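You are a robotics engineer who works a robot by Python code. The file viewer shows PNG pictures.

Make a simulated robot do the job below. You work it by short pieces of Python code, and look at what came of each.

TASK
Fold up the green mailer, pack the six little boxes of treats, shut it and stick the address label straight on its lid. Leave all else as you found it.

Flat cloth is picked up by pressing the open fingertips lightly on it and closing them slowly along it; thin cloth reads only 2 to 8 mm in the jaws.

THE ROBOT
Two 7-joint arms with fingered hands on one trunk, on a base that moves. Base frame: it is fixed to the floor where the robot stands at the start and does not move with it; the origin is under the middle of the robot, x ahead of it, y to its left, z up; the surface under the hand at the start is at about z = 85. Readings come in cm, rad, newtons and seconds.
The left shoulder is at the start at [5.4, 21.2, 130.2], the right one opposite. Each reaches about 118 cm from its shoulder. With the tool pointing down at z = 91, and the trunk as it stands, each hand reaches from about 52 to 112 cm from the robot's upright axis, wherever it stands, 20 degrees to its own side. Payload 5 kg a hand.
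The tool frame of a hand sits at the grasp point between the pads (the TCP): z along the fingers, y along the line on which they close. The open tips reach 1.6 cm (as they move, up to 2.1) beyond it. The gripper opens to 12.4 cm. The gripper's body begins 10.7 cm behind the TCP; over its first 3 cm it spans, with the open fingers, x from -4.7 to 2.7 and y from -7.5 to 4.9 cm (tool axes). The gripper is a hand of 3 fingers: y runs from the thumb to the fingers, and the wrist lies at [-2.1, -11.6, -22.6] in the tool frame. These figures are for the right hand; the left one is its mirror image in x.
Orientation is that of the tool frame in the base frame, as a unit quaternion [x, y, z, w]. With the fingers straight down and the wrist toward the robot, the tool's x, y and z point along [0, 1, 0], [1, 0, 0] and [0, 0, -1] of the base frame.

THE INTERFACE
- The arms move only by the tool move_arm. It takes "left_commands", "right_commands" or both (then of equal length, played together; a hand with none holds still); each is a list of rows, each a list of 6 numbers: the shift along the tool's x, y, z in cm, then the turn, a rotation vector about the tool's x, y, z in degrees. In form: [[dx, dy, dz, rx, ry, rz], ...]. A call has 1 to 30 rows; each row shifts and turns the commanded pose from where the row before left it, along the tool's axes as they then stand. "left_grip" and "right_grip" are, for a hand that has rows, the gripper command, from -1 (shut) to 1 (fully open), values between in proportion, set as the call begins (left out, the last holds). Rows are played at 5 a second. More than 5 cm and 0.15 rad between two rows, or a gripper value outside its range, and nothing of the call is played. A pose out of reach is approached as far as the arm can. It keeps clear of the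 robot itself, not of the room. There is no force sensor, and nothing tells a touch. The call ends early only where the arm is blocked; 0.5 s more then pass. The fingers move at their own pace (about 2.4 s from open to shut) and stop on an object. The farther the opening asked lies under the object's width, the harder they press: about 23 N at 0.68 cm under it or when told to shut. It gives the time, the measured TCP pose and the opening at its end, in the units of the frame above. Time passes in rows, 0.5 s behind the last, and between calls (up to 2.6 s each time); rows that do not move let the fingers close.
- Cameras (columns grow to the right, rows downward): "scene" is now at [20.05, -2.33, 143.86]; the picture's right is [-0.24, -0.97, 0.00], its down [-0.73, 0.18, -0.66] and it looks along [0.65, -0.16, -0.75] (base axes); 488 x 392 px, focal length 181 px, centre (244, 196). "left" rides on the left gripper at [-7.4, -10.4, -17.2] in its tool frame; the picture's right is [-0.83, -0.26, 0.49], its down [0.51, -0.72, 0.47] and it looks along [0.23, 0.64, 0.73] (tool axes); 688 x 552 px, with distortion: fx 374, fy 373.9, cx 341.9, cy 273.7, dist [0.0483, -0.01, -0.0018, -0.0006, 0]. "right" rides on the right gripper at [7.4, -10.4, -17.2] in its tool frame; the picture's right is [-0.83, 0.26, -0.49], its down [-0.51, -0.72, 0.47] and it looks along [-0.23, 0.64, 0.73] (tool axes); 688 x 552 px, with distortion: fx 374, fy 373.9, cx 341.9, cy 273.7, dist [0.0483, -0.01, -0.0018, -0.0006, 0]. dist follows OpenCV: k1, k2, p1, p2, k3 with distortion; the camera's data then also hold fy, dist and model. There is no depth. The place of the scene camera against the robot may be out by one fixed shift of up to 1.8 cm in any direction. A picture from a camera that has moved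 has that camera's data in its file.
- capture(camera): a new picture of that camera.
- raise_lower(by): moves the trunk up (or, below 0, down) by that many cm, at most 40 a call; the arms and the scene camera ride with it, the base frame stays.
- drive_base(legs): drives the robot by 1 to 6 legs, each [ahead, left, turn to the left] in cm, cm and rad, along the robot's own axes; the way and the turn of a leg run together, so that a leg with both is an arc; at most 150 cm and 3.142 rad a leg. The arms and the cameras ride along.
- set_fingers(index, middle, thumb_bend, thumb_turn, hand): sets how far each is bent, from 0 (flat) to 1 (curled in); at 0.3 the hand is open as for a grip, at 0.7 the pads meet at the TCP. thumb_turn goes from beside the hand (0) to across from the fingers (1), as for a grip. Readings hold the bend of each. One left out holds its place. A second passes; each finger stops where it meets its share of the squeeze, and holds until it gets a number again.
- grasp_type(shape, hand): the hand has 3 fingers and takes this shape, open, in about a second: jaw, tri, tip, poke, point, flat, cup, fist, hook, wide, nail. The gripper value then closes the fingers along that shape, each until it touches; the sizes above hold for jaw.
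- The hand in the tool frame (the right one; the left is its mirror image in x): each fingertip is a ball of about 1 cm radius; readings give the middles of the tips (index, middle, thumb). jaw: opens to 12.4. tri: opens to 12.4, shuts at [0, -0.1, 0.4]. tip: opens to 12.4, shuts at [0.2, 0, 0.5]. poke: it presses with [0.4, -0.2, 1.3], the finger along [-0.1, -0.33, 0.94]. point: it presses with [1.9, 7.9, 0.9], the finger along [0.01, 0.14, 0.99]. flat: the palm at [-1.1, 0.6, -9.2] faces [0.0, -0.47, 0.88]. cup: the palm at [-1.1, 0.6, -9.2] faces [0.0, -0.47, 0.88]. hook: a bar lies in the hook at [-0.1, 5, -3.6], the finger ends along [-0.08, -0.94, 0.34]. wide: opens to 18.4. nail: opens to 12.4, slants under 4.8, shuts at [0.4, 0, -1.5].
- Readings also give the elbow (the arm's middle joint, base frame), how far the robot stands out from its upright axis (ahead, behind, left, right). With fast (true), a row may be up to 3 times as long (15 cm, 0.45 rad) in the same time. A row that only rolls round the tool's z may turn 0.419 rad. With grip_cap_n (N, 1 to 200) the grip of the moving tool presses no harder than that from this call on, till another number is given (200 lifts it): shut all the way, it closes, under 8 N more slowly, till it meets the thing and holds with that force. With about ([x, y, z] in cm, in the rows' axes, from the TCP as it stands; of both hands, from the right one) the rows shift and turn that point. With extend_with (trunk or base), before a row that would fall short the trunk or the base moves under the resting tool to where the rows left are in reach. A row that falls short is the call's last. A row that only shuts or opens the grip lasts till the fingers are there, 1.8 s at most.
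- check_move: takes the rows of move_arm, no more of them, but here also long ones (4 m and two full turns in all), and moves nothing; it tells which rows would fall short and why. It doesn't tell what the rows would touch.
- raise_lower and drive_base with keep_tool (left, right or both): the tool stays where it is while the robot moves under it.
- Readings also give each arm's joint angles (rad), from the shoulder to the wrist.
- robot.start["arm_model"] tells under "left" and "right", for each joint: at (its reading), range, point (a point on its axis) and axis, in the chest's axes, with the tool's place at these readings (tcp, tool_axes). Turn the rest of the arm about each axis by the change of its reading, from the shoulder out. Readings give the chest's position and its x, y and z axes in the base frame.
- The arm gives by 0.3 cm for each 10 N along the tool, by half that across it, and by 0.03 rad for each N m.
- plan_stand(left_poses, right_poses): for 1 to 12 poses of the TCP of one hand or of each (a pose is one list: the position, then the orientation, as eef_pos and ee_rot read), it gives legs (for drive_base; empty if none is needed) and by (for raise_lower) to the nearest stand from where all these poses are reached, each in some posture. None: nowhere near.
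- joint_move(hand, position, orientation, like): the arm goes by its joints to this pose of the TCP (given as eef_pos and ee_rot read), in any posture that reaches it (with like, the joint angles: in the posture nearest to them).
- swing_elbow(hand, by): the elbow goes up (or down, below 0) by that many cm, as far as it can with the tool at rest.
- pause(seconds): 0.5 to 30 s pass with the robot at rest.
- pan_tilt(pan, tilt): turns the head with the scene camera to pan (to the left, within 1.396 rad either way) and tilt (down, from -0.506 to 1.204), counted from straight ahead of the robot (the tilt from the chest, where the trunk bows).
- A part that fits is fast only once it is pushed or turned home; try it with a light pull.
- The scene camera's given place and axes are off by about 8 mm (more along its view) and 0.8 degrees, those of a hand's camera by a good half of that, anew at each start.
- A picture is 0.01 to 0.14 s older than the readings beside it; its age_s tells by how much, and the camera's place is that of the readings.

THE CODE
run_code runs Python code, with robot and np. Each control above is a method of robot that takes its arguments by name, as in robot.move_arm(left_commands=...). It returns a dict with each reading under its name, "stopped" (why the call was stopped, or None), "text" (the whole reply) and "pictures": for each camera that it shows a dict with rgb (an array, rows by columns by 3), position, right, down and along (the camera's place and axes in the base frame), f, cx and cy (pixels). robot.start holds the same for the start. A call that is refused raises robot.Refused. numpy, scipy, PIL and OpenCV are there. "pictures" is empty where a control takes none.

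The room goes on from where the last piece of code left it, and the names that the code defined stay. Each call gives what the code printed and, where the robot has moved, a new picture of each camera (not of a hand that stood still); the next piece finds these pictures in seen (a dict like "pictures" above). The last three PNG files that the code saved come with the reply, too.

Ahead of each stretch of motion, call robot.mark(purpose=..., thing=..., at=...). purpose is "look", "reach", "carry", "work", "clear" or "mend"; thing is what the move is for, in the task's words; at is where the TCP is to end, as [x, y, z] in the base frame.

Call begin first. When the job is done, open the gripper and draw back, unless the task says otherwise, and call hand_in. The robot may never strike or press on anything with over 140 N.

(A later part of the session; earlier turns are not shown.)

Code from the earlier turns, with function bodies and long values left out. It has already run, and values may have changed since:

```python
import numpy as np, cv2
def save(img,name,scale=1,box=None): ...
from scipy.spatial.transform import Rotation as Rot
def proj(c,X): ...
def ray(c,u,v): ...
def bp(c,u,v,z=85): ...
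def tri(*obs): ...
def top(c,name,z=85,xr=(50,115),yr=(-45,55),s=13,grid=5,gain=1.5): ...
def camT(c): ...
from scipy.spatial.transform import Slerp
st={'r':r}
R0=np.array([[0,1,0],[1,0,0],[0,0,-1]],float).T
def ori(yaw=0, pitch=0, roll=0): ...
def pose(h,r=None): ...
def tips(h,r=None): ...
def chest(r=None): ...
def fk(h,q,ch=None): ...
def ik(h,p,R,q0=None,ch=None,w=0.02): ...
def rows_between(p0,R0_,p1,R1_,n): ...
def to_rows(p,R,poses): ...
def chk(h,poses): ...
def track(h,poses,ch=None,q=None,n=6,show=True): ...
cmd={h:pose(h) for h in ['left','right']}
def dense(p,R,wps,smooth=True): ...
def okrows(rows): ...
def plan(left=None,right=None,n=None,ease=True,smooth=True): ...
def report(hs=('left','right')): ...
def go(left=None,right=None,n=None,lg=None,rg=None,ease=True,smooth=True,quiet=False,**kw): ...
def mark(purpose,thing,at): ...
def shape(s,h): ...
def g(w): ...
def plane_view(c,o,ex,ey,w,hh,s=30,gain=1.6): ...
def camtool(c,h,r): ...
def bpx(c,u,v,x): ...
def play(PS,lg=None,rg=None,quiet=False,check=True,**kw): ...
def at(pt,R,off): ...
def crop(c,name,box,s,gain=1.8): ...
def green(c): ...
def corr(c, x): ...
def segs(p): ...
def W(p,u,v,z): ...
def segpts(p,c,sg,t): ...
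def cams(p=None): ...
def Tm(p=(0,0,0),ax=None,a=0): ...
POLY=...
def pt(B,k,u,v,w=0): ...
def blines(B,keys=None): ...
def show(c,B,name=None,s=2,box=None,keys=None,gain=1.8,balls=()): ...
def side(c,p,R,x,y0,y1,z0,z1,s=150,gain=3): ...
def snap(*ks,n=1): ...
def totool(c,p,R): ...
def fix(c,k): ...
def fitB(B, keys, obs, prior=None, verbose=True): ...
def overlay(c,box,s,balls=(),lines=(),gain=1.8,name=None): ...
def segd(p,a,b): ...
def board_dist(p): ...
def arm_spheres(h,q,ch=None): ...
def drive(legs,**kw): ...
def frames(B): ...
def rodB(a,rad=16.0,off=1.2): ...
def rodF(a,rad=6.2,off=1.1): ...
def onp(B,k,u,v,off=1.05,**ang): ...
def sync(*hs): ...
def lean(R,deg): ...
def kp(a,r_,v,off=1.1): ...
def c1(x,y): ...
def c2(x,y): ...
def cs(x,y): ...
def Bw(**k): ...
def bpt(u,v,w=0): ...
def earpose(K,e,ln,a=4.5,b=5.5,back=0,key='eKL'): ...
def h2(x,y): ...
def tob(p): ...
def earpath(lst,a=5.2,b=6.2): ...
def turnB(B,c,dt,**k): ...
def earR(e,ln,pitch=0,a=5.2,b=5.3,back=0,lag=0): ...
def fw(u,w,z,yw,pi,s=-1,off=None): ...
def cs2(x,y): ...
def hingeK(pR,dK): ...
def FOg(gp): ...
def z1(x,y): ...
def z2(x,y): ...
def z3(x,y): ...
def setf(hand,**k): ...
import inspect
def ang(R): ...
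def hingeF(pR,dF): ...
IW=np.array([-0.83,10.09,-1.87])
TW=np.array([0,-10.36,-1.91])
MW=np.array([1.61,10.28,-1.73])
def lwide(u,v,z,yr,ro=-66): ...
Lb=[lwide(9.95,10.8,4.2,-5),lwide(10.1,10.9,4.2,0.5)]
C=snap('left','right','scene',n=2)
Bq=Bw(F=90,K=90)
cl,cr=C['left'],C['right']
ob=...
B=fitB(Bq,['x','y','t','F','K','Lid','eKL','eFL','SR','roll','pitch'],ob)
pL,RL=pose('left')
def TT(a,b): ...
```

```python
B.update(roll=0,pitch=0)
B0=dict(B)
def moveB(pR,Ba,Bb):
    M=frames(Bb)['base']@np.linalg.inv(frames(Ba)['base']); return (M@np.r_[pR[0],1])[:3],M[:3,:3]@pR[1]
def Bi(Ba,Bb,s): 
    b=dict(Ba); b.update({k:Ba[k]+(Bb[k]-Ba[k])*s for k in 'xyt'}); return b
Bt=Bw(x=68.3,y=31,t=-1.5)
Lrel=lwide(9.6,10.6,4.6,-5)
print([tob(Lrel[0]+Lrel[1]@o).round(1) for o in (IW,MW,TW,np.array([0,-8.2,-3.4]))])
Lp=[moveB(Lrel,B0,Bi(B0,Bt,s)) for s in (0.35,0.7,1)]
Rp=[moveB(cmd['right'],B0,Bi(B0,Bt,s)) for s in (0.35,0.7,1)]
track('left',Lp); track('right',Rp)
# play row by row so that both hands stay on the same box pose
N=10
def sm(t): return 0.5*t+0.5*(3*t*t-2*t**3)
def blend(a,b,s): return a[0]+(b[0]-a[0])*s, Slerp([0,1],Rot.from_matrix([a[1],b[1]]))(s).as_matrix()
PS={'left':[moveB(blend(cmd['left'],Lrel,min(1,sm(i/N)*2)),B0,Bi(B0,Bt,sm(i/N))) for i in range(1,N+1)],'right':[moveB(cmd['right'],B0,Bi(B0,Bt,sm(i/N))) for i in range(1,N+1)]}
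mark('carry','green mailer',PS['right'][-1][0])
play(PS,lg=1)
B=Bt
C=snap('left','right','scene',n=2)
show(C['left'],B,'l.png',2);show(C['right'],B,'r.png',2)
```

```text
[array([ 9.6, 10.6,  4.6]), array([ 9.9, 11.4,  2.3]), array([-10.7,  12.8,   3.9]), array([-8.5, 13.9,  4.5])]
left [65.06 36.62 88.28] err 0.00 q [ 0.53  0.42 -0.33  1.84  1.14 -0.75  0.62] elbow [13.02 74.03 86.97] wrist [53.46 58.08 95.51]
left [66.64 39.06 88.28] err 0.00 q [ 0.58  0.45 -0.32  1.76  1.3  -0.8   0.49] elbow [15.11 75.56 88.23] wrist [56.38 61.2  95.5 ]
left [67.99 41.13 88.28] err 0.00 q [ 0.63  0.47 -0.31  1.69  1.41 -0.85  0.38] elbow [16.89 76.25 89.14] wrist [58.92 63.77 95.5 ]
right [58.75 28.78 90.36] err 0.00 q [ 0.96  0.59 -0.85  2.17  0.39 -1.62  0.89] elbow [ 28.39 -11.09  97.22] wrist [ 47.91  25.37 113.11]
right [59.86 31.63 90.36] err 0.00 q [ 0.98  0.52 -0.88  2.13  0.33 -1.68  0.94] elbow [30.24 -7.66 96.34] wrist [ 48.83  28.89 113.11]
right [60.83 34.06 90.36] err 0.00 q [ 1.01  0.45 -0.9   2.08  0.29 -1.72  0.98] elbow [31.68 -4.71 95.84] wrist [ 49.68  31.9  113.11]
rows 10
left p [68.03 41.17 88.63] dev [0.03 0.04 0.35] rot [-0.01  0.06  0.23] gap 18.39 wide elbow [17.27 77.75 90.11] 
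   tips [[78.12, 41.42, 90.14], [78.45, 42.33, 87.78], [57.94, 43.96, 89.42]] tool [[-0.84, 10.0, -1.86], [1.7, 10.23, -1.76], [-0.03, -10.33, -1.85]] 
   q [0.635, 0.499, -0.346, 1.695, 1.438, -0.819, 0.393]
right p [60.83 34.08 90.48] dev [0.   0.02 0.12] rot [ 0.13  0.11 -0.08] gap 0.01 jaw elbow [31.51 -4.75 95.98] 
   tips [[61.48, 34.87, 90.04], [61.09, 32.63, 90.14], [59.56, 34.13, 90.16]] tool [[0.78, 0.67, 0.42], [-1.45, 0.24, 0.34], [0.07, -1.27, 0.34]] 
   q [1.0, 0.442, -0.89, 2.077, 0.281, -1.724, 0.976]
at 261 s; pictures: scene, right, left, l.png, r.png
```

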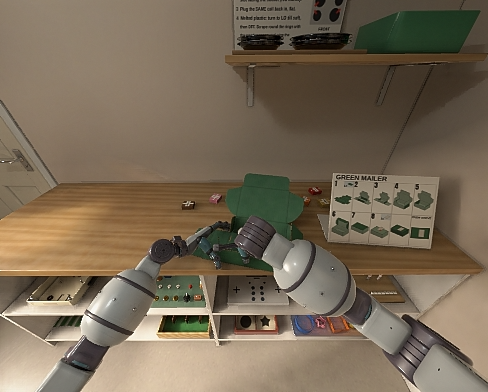

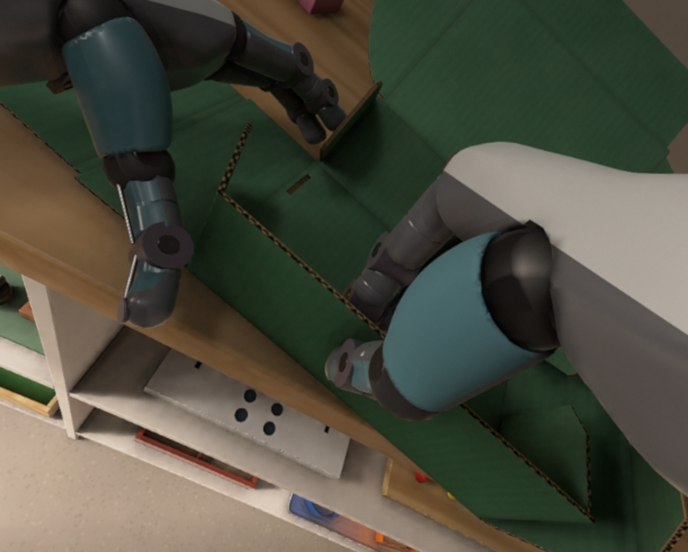

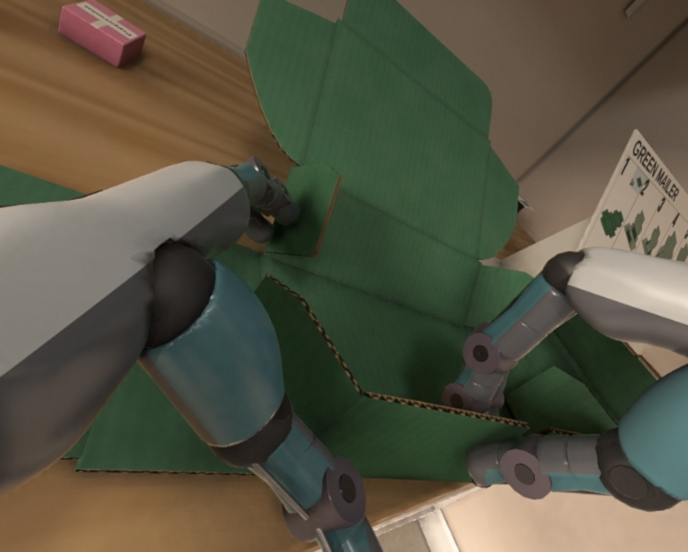

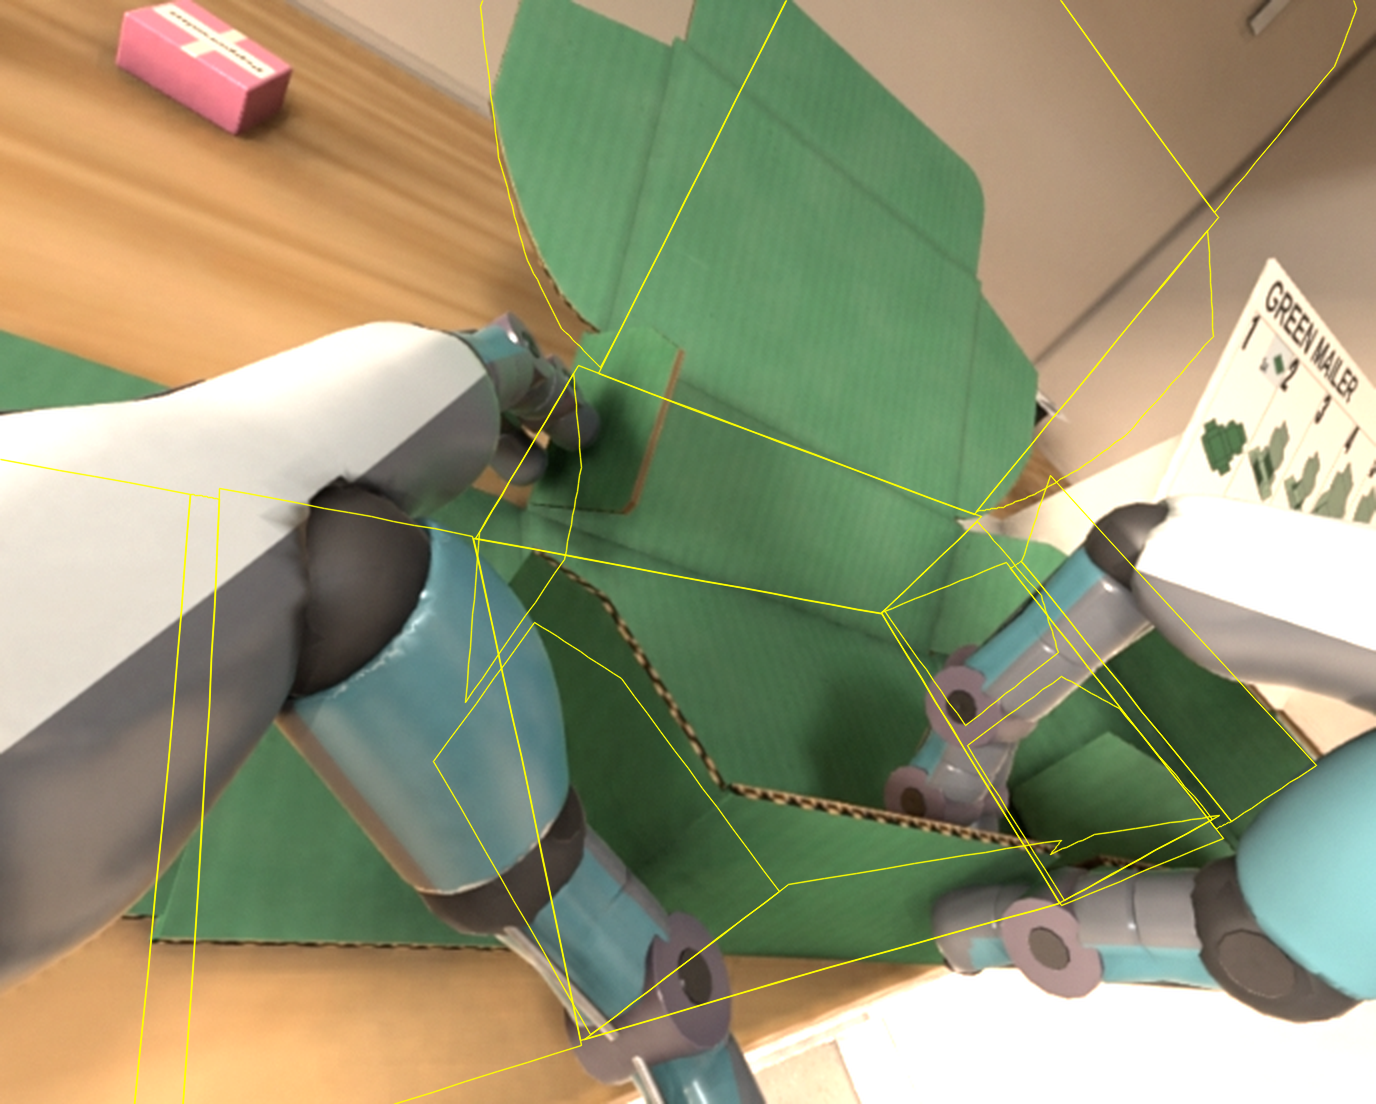

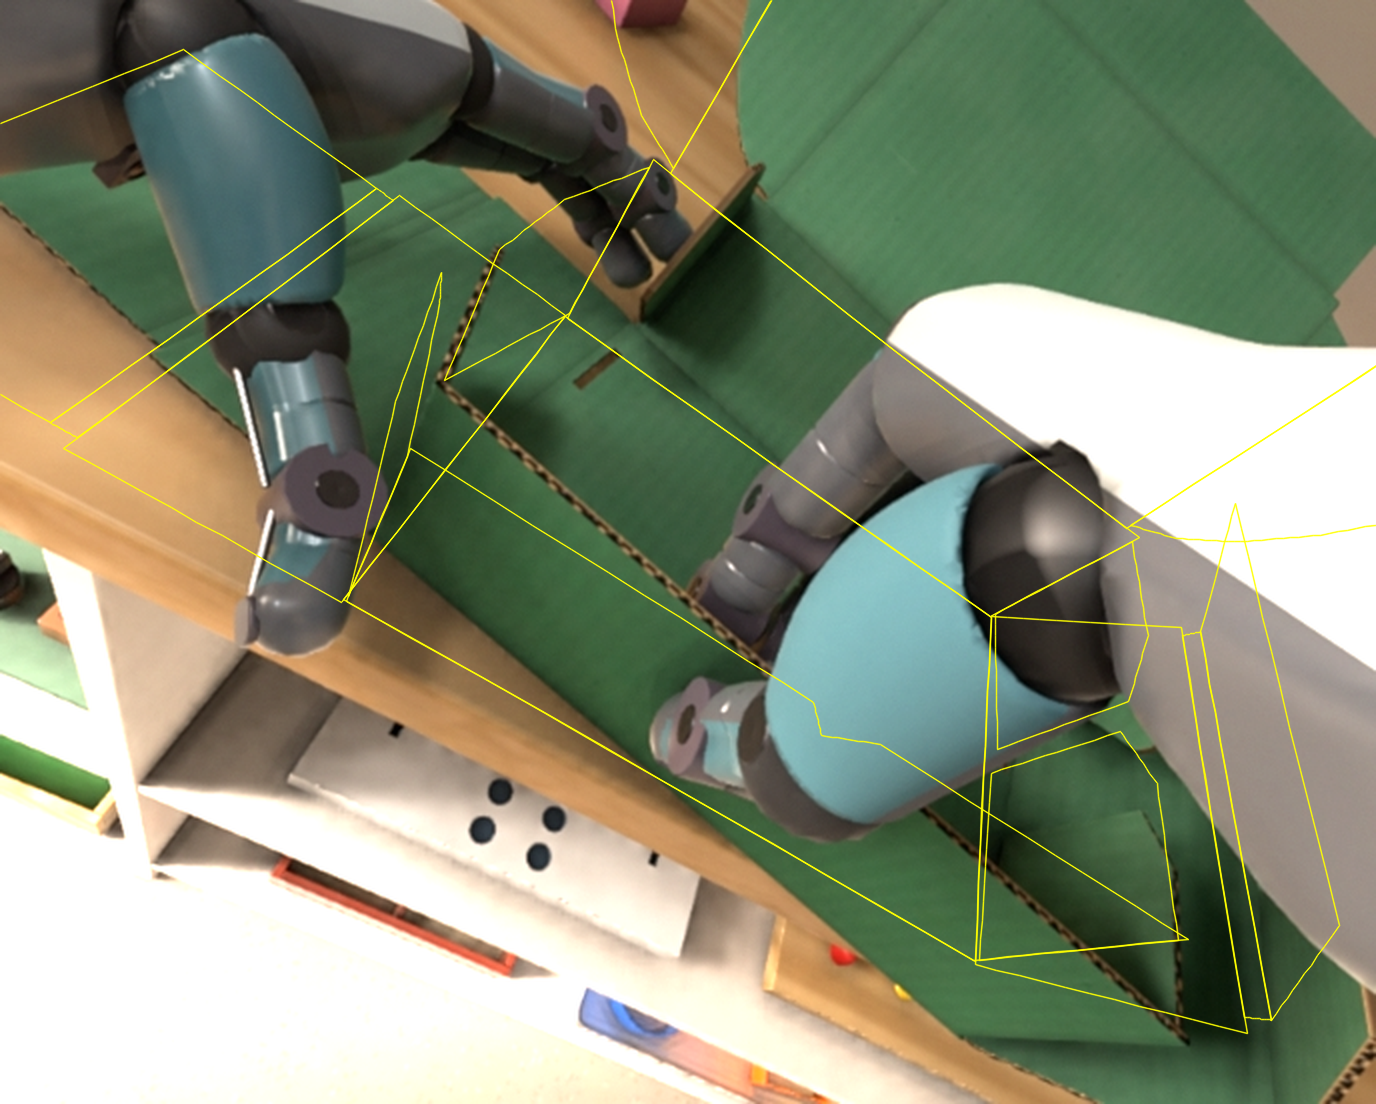

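```python
cl,cr=C['left'],C['right']
ob=[(cl,'base',8.1,12.6,*h2(528,510)),(cl,'base',8.1,-12.6,*h2(930,652)),(cl,'Lid',0,-11.75,*h2(958,518)),(cl,'Lid',15.85,-11.75,*h2(978,277)),(cl,'Lid',15.85,11.75,*h2(676,38)),(cl,'eKL',6.3,7.75,*h2(682,348)),(cl,'eKL',0.3,7.75,*h2(630,512)),(cl,'F',-7.84,12.5,*h2(722,787)),(cl,'eFL',-6.3,7.75,*h2(535,552)),(cl,'SL',-8.2,7.9,*h2(152,940)),(cl,'eFR',-6.3,-7.75,*h2(1110,735)),
(cr,'F',-7.84,12.5,*h2(441,381)),(cr,'F',-7.84,-12.5,*h2(1187,1043)),(cr,'eFL',-6.3,7.75,*h2(499,248)),(cr,'eKL',0.3,7.75,*h2(641,318)),(cr,'SL',8.2,7.9,*h2(498,198)),(cr,'base',-8.1,-12.6,*h2(962,1036)),(cr,'Lid',15.85,-11.75,*h2(1336,305)),(cr,'eFR',-6.3,-7.75,*h2(1143,812))]
B=fitB(Bw(t=-13,K=40),['x','y','t','F','K','Lid','eKL','eFL','eFR'],ob)
print([tob(t).round(2) for t in tips('left')],[tob(t).round(2) for t in tips('right')])
show(cl,B,'l.png',2);show(cr,B,'r.png',2);show(C['scene'],B,'s.png',5,(140,110,360,330))
```

```text
{'x': 67.92, 'y': 30.25, 't': -12.49, 'F': 91.1, 'K': 46.75, 'Lid': -9.93, 'eKL': 95.48, 'eFL': 66.56, 'eFR': 85.67} res [-1.5  2.3 -0.9  3.2 -2.1  2.7  2.5  4.   0.8  0.7  2.1 -0.8  1.   3.9  3.6 -1.2  1.3 -2.5  7.9  0.7  0.6 -2.1 -2.3  0.3 -5.3 -4.9 -0.3 -1.9 -1.4
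 -8.  -1.   2.8 -6.4 -1.9 -0.3  0.5 -0.3  0.4]
[array([ 7.54, 13.11,  4.94]), array([ 7.66, 14.07,  2.58]), array([-12.71,  11.22,   4.22])] [array([-7.28,  3.11,  4.84]), array([-7.18,  0.84,  4.94]), array([-9.  ,  1.97,  4.96])]
at 261 s; pictures: l.png, r.png, s.png
```

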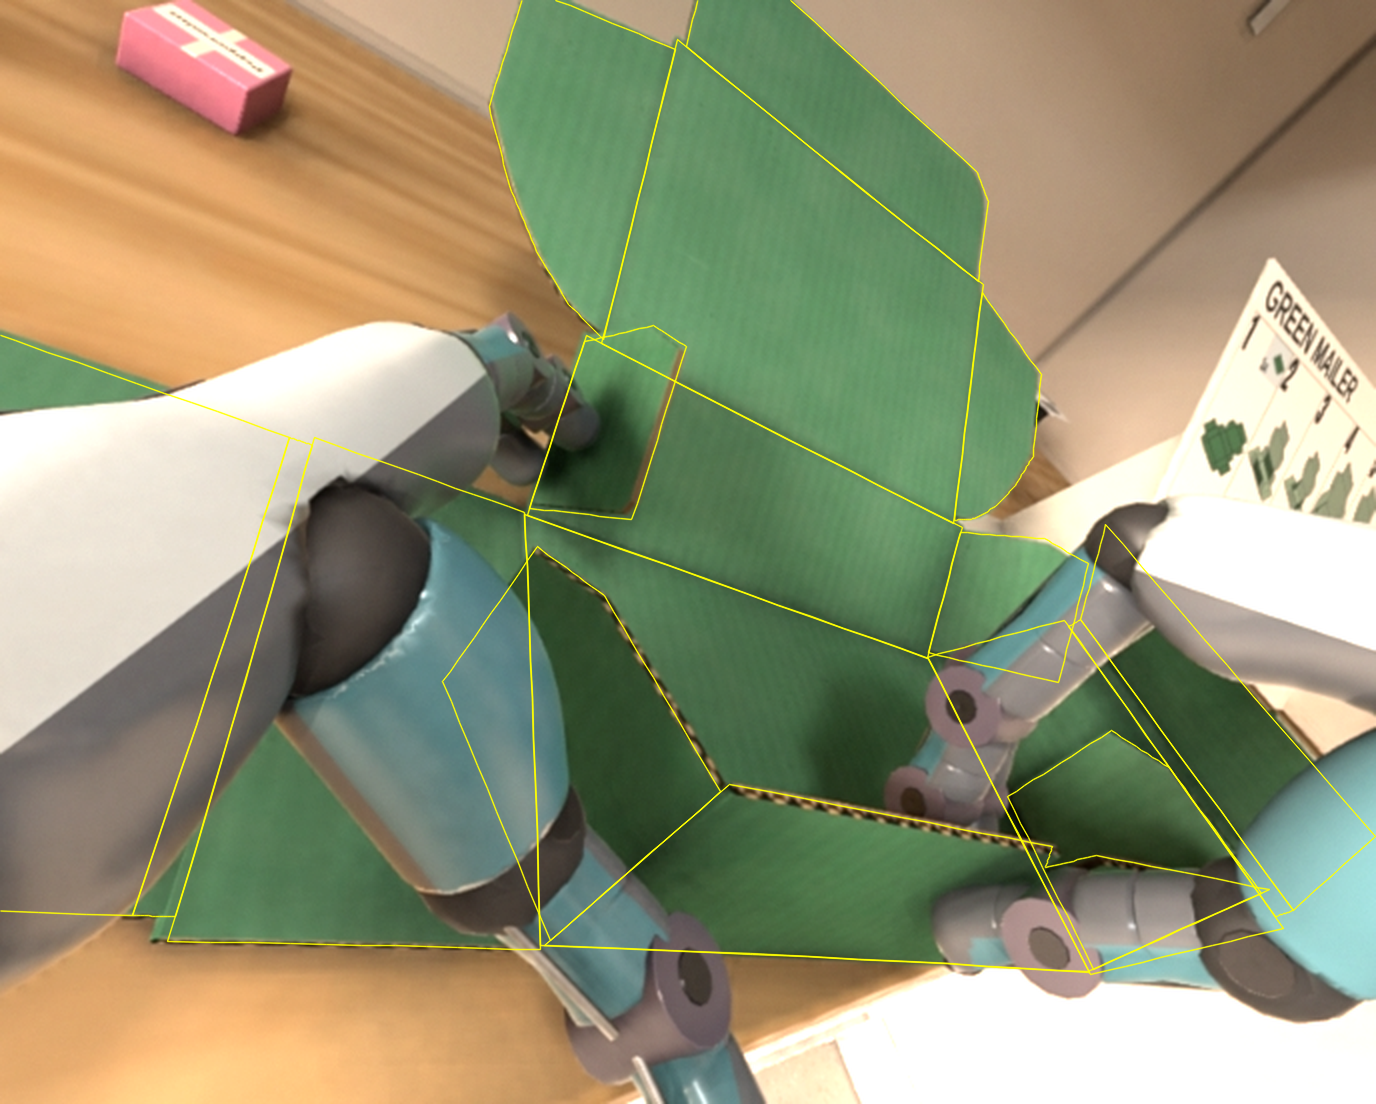

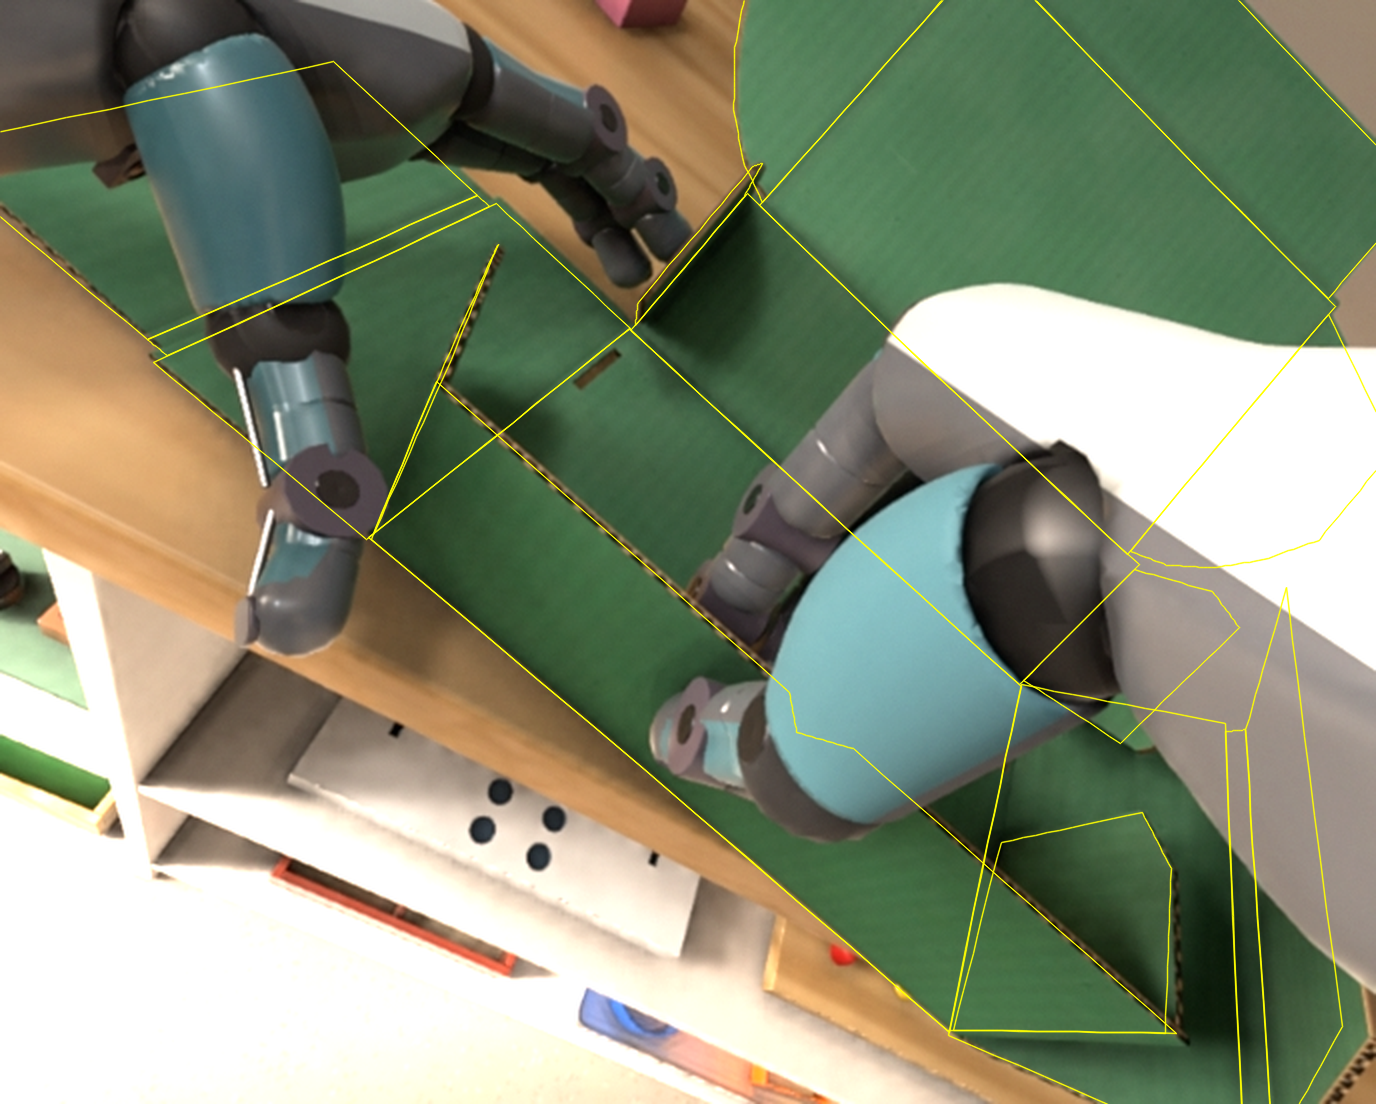

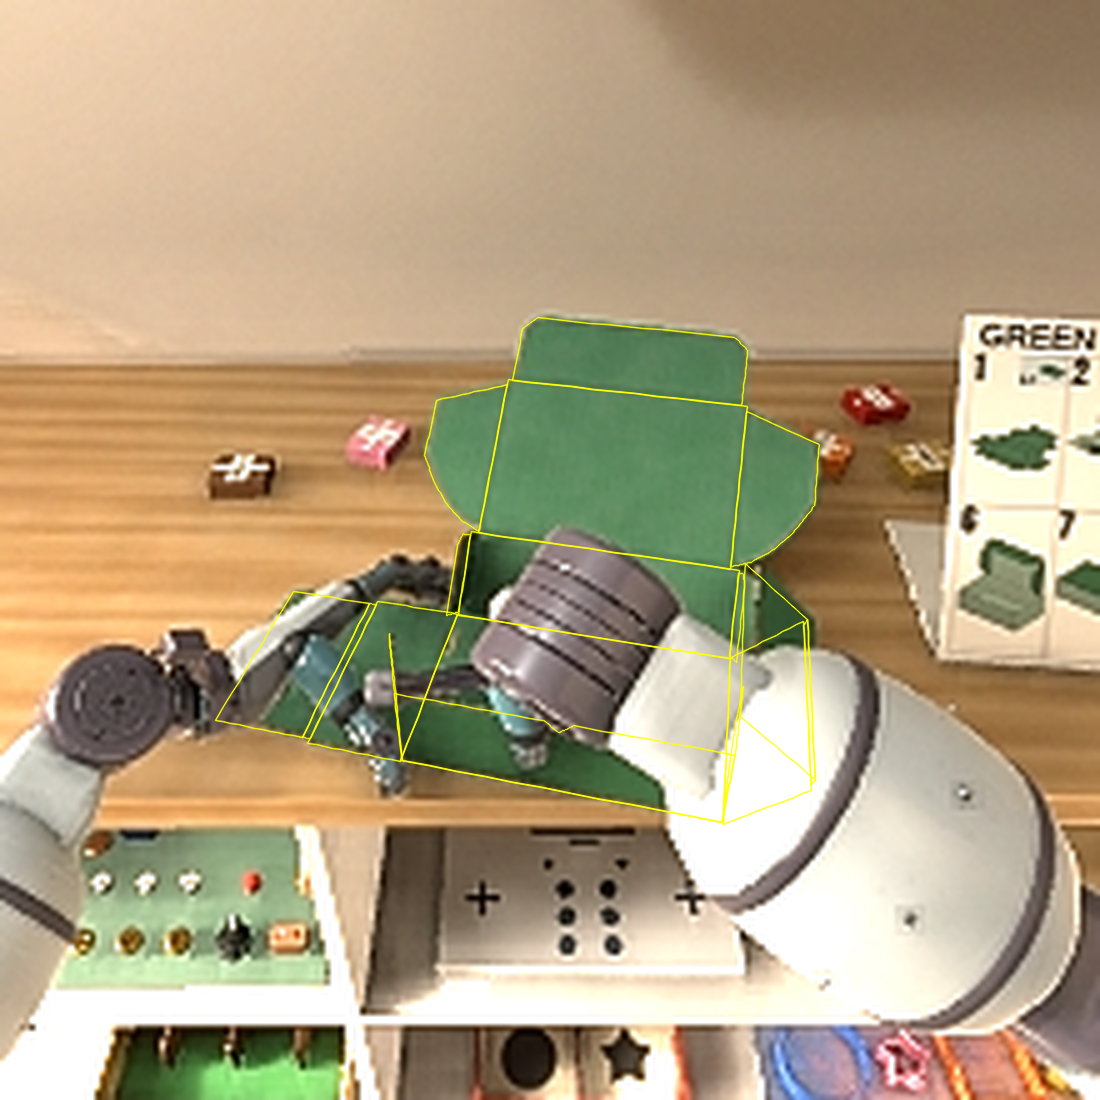

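```python
pL,RL=pose('left')
for nm,a,b in [('thumb IP disc',(695,975),(337,487)),('thumb MCP',(510,872),(278,335)),('base',(440,700),(240,190)),('cmc',(360,580),(175,20)),('index PIP disc',(512,335),(605,117)),('index DIP',(548,378),(660,184))]:
    x,e=tri((cl,*h2(*a)),(cr,*h2(*b))); print(nm,'tool',(RL.T@(x-pL)).round(2),np.round(e,2))
HWL={'i':[(-0.83,10.1,-1.87,1.0),(-0.75,10.45,-3.7,1.0),(-0.6,9.45,-6.6,1.15),(-0.5,6.0,-9.8,1.5)],
     'm':[(1.61,10.28,-1.73,1.0),(1.6,10.5,-3.7,1.0),(1.6,9.5,-6.6,1.15),(1.7,6.0,-9.8,1.5)],
     't':[(0,-10.36,-1.91,1.05),(0.1,-8.2,-3.5,1.25),(0.1,-5.7,-5.8,1.45),(0.1,-3.8,-7.8,1.9),(0,-1.3,-10.3,2.0)]}
def sph(pR,Hm,k=4):
    out=[]
    for nm,ch_ in Hm.items():
        ch_=np.array(ch_)
        for i in range(len(ch_)-1):
            for s in np.arange(k+(i==len(ch_)-2))/k:
                q=ch_[i]*(1-s)+ch_[i+1]*s; out.append(('%s%.2f'%(nm,i+s),pR[0]+pR[1]@q[:3],q[3]))
    return out
def pdist(M,poly,x):
    q=np.linalg.inv(M)@np.r_[x,1]; d=cv2.pointPolygonTest(np.array(poly,np.float32),(float(q[0]),float(q[1])),True)
    return np.hypot(max(-d,0),q[2])-0.1
def clear(pR,Hm,b,lim=0.8,keys=None):
    M=frames(b); res={}
    for nm,x,r_ in sph(pR,Hm):
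        for k in keys or POLY:
            d=pdist(M[k],POLY[k],x)-r_
            if d<lim and d<res.get((k,nm[0]),(9,))[0]: res[(k,nm[0])]=(round(float(d),2),nm)
        if x[2]-r_-85.05<lim and x[0]>58: res[('table',nm[0])]=min(res.get(('table',nm[0]),(9,)),(round(float(x[2]-r_-85.05),2),nm))
    return {k[0]+':'+v[1]:v[0] for k,v in res.items()}
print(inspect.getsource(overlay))
overlay(cr,(0,0,688,552),2,[(x,r_) for _,x,r_ in sph((pL,RL),HWL,1)],[],1.8,'r.png')
```

```text
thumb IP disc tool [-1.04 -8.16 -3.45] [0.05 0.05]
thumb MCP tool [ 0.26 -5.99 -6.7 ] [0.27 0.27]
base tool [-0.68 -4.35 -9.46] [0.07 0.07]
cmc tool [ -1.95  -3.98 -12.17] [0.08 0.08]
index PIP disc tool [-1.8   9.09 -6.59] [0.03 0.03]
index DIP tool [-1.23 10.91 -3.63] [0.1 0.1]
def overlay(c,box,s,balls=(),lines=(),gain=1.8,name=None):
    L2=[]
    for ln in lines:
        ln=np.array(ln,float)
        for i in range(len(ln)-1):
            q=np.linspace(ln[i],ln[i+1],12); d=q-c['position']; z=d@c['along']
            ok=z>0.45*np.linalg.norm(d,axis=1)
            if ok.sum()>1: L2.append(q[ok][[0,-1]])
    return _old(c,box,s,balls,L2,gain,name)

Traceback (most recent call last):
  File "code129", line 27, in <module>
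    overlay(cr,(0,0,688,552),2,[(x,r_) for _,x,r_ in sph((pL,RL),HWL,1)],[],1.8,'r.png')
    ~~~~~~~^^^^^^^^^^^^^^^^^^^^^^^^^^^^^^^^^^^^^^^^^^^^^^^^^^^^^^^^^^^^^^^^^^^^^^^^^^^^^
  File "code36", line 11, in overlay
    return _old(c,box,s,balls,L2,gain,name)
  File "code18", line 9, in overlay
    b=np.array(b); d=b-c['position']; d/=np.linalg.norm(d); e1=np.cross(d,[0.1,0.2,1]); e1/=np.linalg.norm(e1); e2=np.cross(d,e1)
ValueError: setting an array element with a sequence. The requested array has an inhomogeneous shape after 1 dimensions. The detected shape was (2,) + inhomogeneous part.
at 261 s; pictures: none, as the robot has not moved
```

```python
HWL['t']=[(0,-10.36,-1.91,1.05),(0.1,-8.2,-3.5,1.25),(0.2,-6.0,-6.6,1.45),(0,-4.3,-9.4,1.95),(-0.5,-3.3,-12.3,2.0)]
def lw2(u,v,z,yr,ro,tl_,b=None):
    b=b or B
    R=Rot.from_euler('ZYX',[b['t']+yr,tl_,ro],degrees=True).as_matrix()@R0
    return at(pt(b,'base',u,v,z),R,IW)
piv=bpt(-8.1,2,0)
Wp=[((9.5,16.0,4.9,3,-67,8),-12.5,47),((13.6,15.4,4.3,-3,-69,16),-12.5,47),((14.7,12.8,3.9,-5,-70,20),-12.5,47),((14.4,9.9,3.8,-6,-70,20),-12.5,47),((12.2,10.0,4.1,-6,-69,19),-8,58),((10.2,10.2,4.8,-5,-68,17),-5.5,82)]
Lw_=[]
for a,t_,K_ in Wp:
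    b=turnB(B,piv,t_-B['t'],K=K_,eKL=78)
    Lw_.append(lw2(*a,b=b)); print(a,Lw_[-1][0].round(1),clear(Lw_[-1],HWL,b))
pR_,RR_=cmd['right']
Rw2=[(pR_,Rot.from_euler('z',-7.5,degrees=True).as_matrix()@RR_)]
track('left',Lw_); track('right',Rw2)
# distance between hands
print(min(np.linalg.norm(x-t)-r_-1 for _,x,r_ in sph(Lw_[-1],HWL) for t in tips('right')))
```

```text
(9.5, 16.0, 4.9, 3, -67, 8) [70.4 44.1 90. ] {}
(13.6, 15.4, 4.3, -3, -69, 16) [74.4 43.6 90.9] {}
(14.7, 12.8, 3.9, -5, -70, 20) [75.1 41.2 91.2] {'table:m0.00': 0.79}
(14.4, 9.9, 3.8, -6, -70, 20) [74.2 38.6 91.1] {'K:i1.50': 0.66, 'eKL:i1.50': 0.73, 'fL:i2.25': -0.03, 'table:m0.00': 0.69}
(12.2, 10.0, 4.1, -6, -69, 19) [71.6 40.1 91.2] {'K:i1.50': 0.17, 'eKL:i1.50': 0.17, 'fL:i2.00': 0.65}
(10.2, 10.2, 4.8, -5, -68, 17) [69.3 40.8 91.5] {'K:i0.00': 0.32, 'eKL:i1.50': 0.7, 'K:m0.00': 0.21, 'eKL:m0.50': 0.56}
left [70.37 44.12 90.02] err 0.00 q [ 0.75  0.53 -0.36  1.59  1.52 -0.97  0.46] elbow [21.24 78.79 92.4 ] wrist [63.56 67.16 98.42]
left [74.41 43.65 90.89] err 0.00 q [ 0.92  0.48 -0.42  1.38  1.59 -1.15  0.46] elbow [28.1  76.57 95.19] wrist [71.14 67.2  99.94]
left [75.09 41.16 91.22] err 0.00 q [ 0.98  0.44 -0.46  1.33  1.58 -1.19  0.52] elbow [30.31 75.   95.97] wrist [ 73.17  64.75 100.54]
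left [74.2  38.57 91.12] err 0.00 q [ 0.97  0.43 -0.48  1.35  1.56 -1.18  0.54] elbow [30.31 74.11 95.48] wrist [ 72.69  62.19 100.44]
left [71.6  40.07 91.22] err 0.00 q [ 0.88  0.49 -0.45  1.5   1.51 -1.11  0.62] elbow [26.46 76.82 94.2 ] wrist [ 68.18  63.41 100.75]
left [69.28 40.81 91.54] err 0.00 q [ 0.8   0.53 -0.43  1.63  1.46 -1.04  0.69] elbow [23.2  78.7  93.37] wrist [ 64.21  63.83 101.12]
right [60.83 34.06 90.36] err 0.00 q [ 0.99  0.41 -0.89  2.07  0.21 -1.81  1.07] elbow [31.68 -2.91 94.97] wrist [ 49.49  33.38 113.11]
8.8328988158021
at 261 s; pictures: none, as the robot has not moved
```

```python
Wp=[((9.5,15.8,4.8,3,-67,8),-12.5,47),((13.4,15.2,4.2,-3,-70,16),-12.5,47),((14.5,12.8,3.7,-6,-72,20),-12.5,47),((14.0,10.2,3.6,-7,-72,20),-12.5,47),((12.0,10.2,4.0,-7,-70,19),-5,58),((10.1,10.2,4.7,-6,-68,17),-2,82)]
Lw_=[]
for a,t_,K_ in Wp:
    b=turnB(B,piv,t_-B['t'],K=K_,eKL=78)
    Lw_.append(lw2(*a,b=b)); print(a,Lw_[-1][0].round(1),clear(Lw_[-1],HWL,b))
Bq=b
mark('mend','back wall of the green mailer',Lw_[-1][0])
go(left=Lw_,n=15,lg=1)
C=snap('left','right','scene',n=2)
show(C['left'],Bq,'l.png',2);show(C['right'],Bq,'r.png',2)
```

```text
(9.5, 15.8, 4.8, 3, -67, 8) [70.3 43.9 89.9] {}
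(13.4, 15.2, 4.2, -3, -70, 16) [74.2 43.5 90.8] {}
(14.5, 12.8, 3.7, -6, -72, 20) [74.9 41.3 91.1] {'table:m0.00': 0.56}
(14.0, 10.2, 3.6, -7, -72, 20) [73.9 39.1 91. ] {'K:i1.50': 0.69, 'eKL:i1.50': 0.69, 'fL:i2.00': 0.44, 'table:m0.00': 0.46}
(12.0, 10.2, 4.0, -7, -70, 19) [71.1 41.  91.1] {'K:i0.00': 0.1, 'eKL:i1.50': 0.22}
(10.1, 10.2, 4.7, -6, -68, 17) [68.7 41.5 91.4] {'K:i0.00': 0.24, 'eKL:i1.50': 0.67, 'K:m0.00': 0.14, 'eKL:m0.50': 0.51}
rows 15
left p [68.68 41.53 91.63] dev [-0.06  0.02  0.19] rot [0.05 0.07 0.14] gap 18.39 wide elbow [21.76 79.99 93.56] 
   tips [[78.77, 41.56, 90.1], [78.5, 42.51, 87.83], [59.34, 44.54, 95.35]] tool [[-0.84, 10.0, -1.86], [1.62, 10.29, -1.84], [-0.03, -10.33, -1.85]] 
   q [0.773, 0.56, -0.426, 1.67, 1.436, -0.997, 0.737]
at 265 s; pictures: scene, left, l.png, r.png
```

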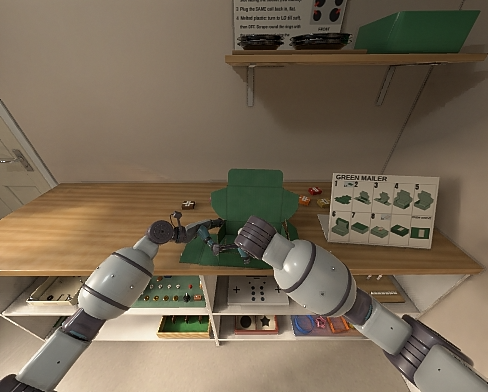

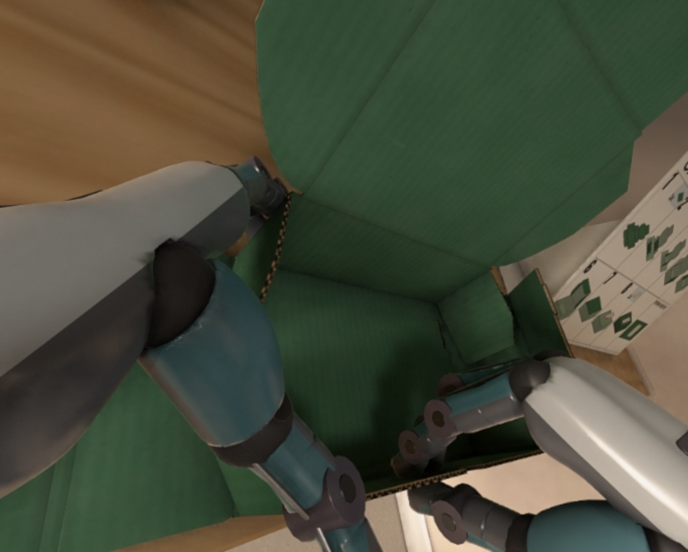

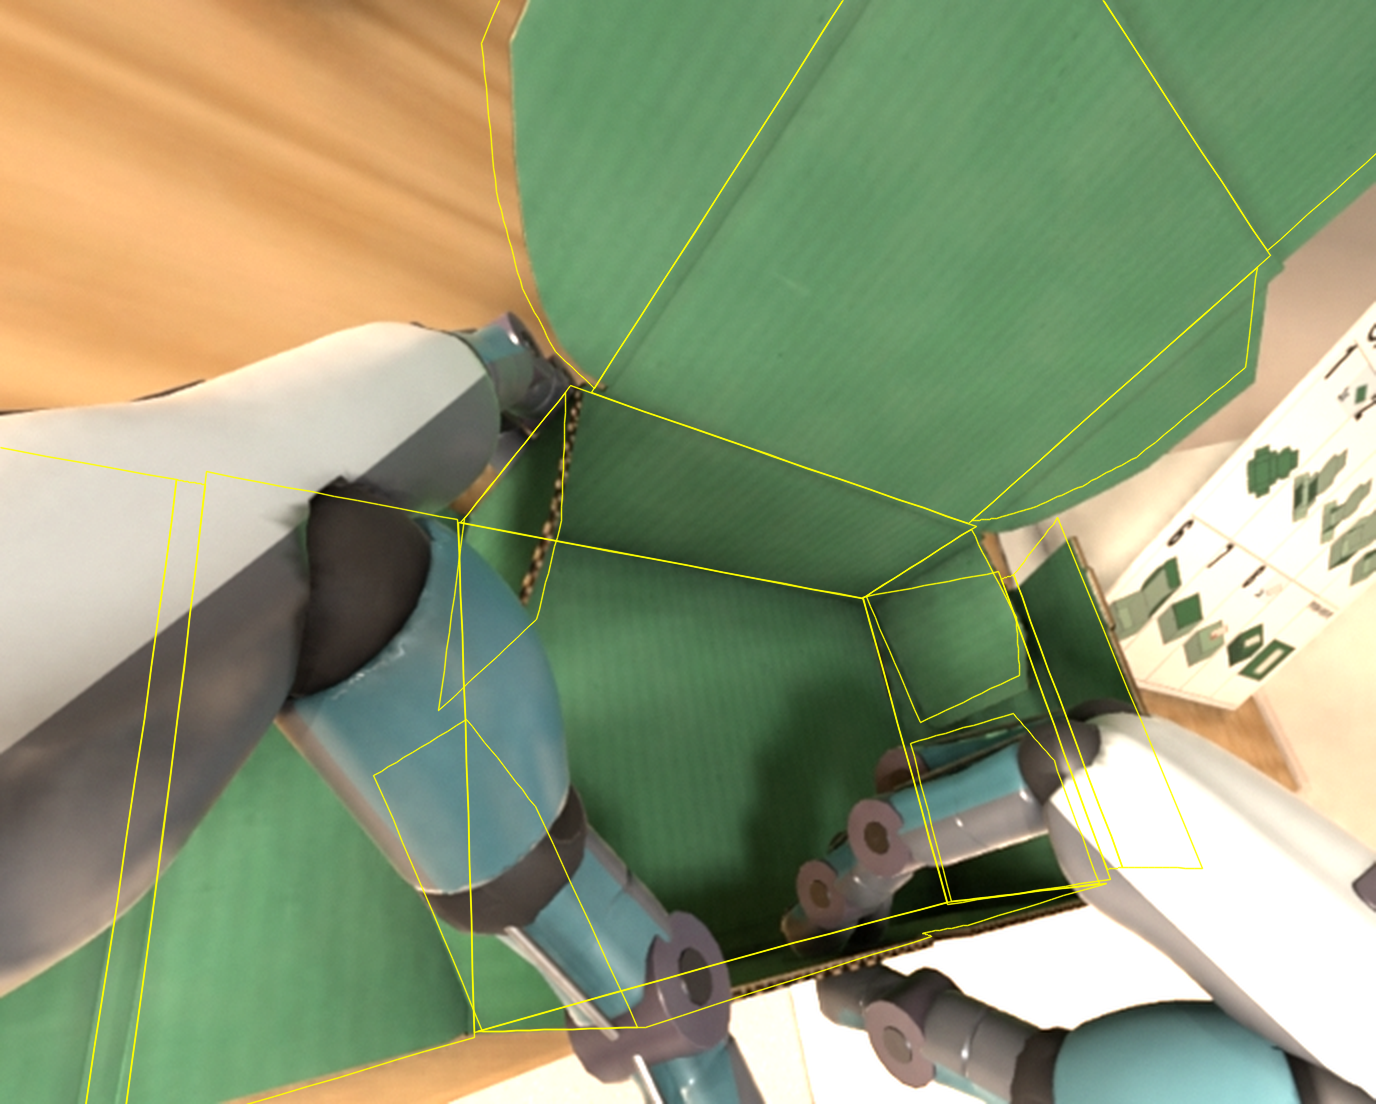

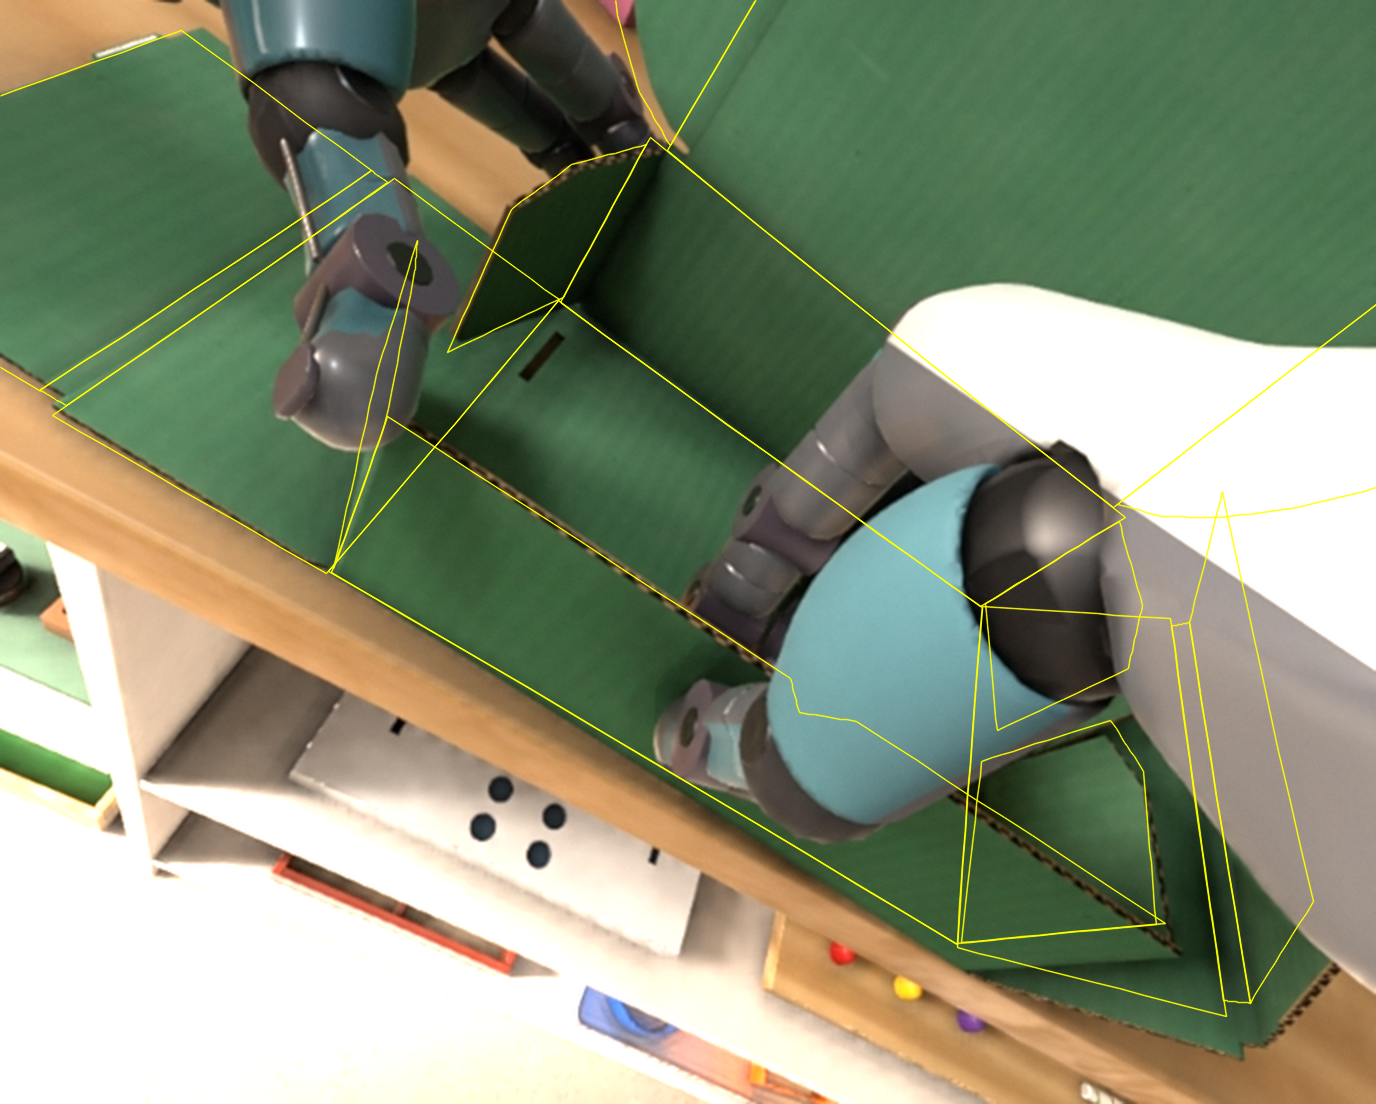

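```python
cl,cr=C['left'],C['right']
ob=[(cl,'base',8.1,-12.6,*h2(878,605)),(cl,'Lid',0,-11.75,*h2(982,532)),(cl,'Lid',15.85,-11.75,*h2(1285,265)),(cl,'Lid',0,11.75,*h2(607,387)),(cl,'base',-8.1,12.6,*h2(473,1035)),(cl,'s2R',7.75,-7.75,*h2(1075,538)),(cl,'eKR',0.3,-7.75,*h2(937,728)),
(cr,'base',-8.1,12.6,*h2(332,570)),(cr,'SL',-8.2,7.9,*h2(53,406)),(cr,'F',-7.84,-12.5,*h2(1179,953)),(cr,'SR',-8.2,-7.9,*h2(1243,1058)),(cr,'eKL',0.3,7.75,*h2(454,345)),(cr,'eKL',6.3,7.75,*h2(513,210)),(cr,'Lid',0,11.75,*h2(688,154)),(cr,'base',8.1,12.6,*h2(572,300))]
B=fitB(Bq,['x','y','t','F','K','Lid','eKL','eKR','SR','s2R'],ob)
print([tob(t).round(2) for t in tips('left')],[tob(t).round(2) for t in tips('right')])
print(clear(pose('left'),HWL,B,1.5))
b=Bw(K=90,F=91,eFL=67)
for a in [(9.65,9.6,4.6,-2,-68,14),(9.65,9.6,4.5,-1,-68,13),(9.6,9.6,4.4,0,-68,12),(9.6,9.4,4.4,0,-66,12),(9.6,9.4,4.4,1,-66,11)]:
    P_=lw2(*a); print(a,[tob(P_[0]+P_[1]@np.array(q[:3])).round(1).tolist() for q in HWL['t'][:4]+HWL['m'][:1]],clear(P_,HWL,b,0.8))
```

```text
{'x': 68.13, 'y': 31.41, 't': -3.79, 'F': 90.52, 'K': 80.67, 'Lid': -8.3, 'eKL': 75.91, 'eKR': 83.73, 'SR': 43.27, 's2R': 62.13} res [-3.   3.1 -2.5  1.3 -1.4  4.6 -1.2  3.1  1.2 -2.6 -0.1 -0.6  0.2  3.2 -0.5  0.1  5.2  1.6 -4.7  0.2 -8.  -2.  -0.9  1.   3.5 -4.1 -3.3  2.9 -1.4
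  4. ]
[array([ 9.95, 10.83,  4.9 ]), array([ 9.62, 11.76,  2.63]), array([-9.64, 12.51, 10.15])] [array([-6.96,  2.96,  4.77]), array([-7.02,  0.5 ,  4.76]), array([-8.7 ,  2.02,  4.95])]
{'K:i0.00': 0.03, 'eKL:i0.75': 0.49, 'fL:i2.25': 1.44, 'K:m0.00': -0.05, 'eKL:m0.25': 0.13, 'F:t0.50': 1.16, 'eFL:t1.00': 1.35}
(9.65, 9.6, 4.6, -2, -68, 14) [[-10.4, 10.6, 8.8], [-8.1, 12.1, 8.8], [-5.6, 14.9, 9.3], [-3.6, 17.4, 10.1], [9.3, 10.4, 2.3]] {'K:i0.00': 0.46, 'eKL:i1.50': 0.62, 'K:m0.00': 0.1, 'eKL:m1.25': 0.42, 'F:t1.00': -0.4, 'eFL:t1.00': -0.04}
(9.65, 9.6, 4.5, -1, -68, 13) [[-10.4, 10.3, 8.4], [-8.2, 11.8, 8.4], [-5.8, 14.6, 8.9], [-3.8, 17.1, 9.7], [9.3, 10.4, 2.2]] {'K:i0.00': 0.46, 'eKL:i1.50': 0.55, 'K:m0.00': 0.13, 'eKL:m1.25': 0.38, 'F:t1.00': -0.77, 'eFL:t1.25': -0.42}
(9.6, 9.6, 4.4, 0, -68, 12) [[-10.6, 9.9, 7.9], [-8.3, 11.5, 8.0], [-6.0, 14.4, 8.5], [-4.0, 16.9, 9.4], [9.3, 10.4, 2.1]] {'K:i0.00': 0.41, 'eKL:i1.50': 0.43, 'K:m0.00': 0.1, 'eKL:m1.25': 0.3, 'F:t1.25': -1.06, 'eFL:t1.25': -0.73}
(9.6, 9.4, 4.4, 0, -66, 12) [[-10.6, 9.8, 7.9], [-8.3, 11.3, 8.0], [-5.9, 14.1, 8.7], [-4.0, 16.6, 9.6], [9.3, 10.3, 2.1]] {'K:i1.75': 0.34, 'eKL:i1.75': 0.34, 'K:m0.00': 0.11, 'eKL:m1.25': 0.29, 'F:t1.25': -0.98, 'eFL:t1.50': -0.59}
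(9.6, 9.4, 4.4, 1, -66, 11) [[-10.6, 9.4, 7.6], [-8.4, 11.0, 7.7], [-6.1, 13.9, 8.4], [-4.2, 16.4, 9.4], [9.3, 10.3, 2.1]] {'K:i1.75': 0.26, 'eKL:i1.75': 0.26, 'K:m0.00': 0.14, 'eKL:m1.25': 0.25, 'F:t1.25': -1.26, 'eFL:t1.50': -0.8}
at 265 s; pictures: none, as the robot has not moved
```

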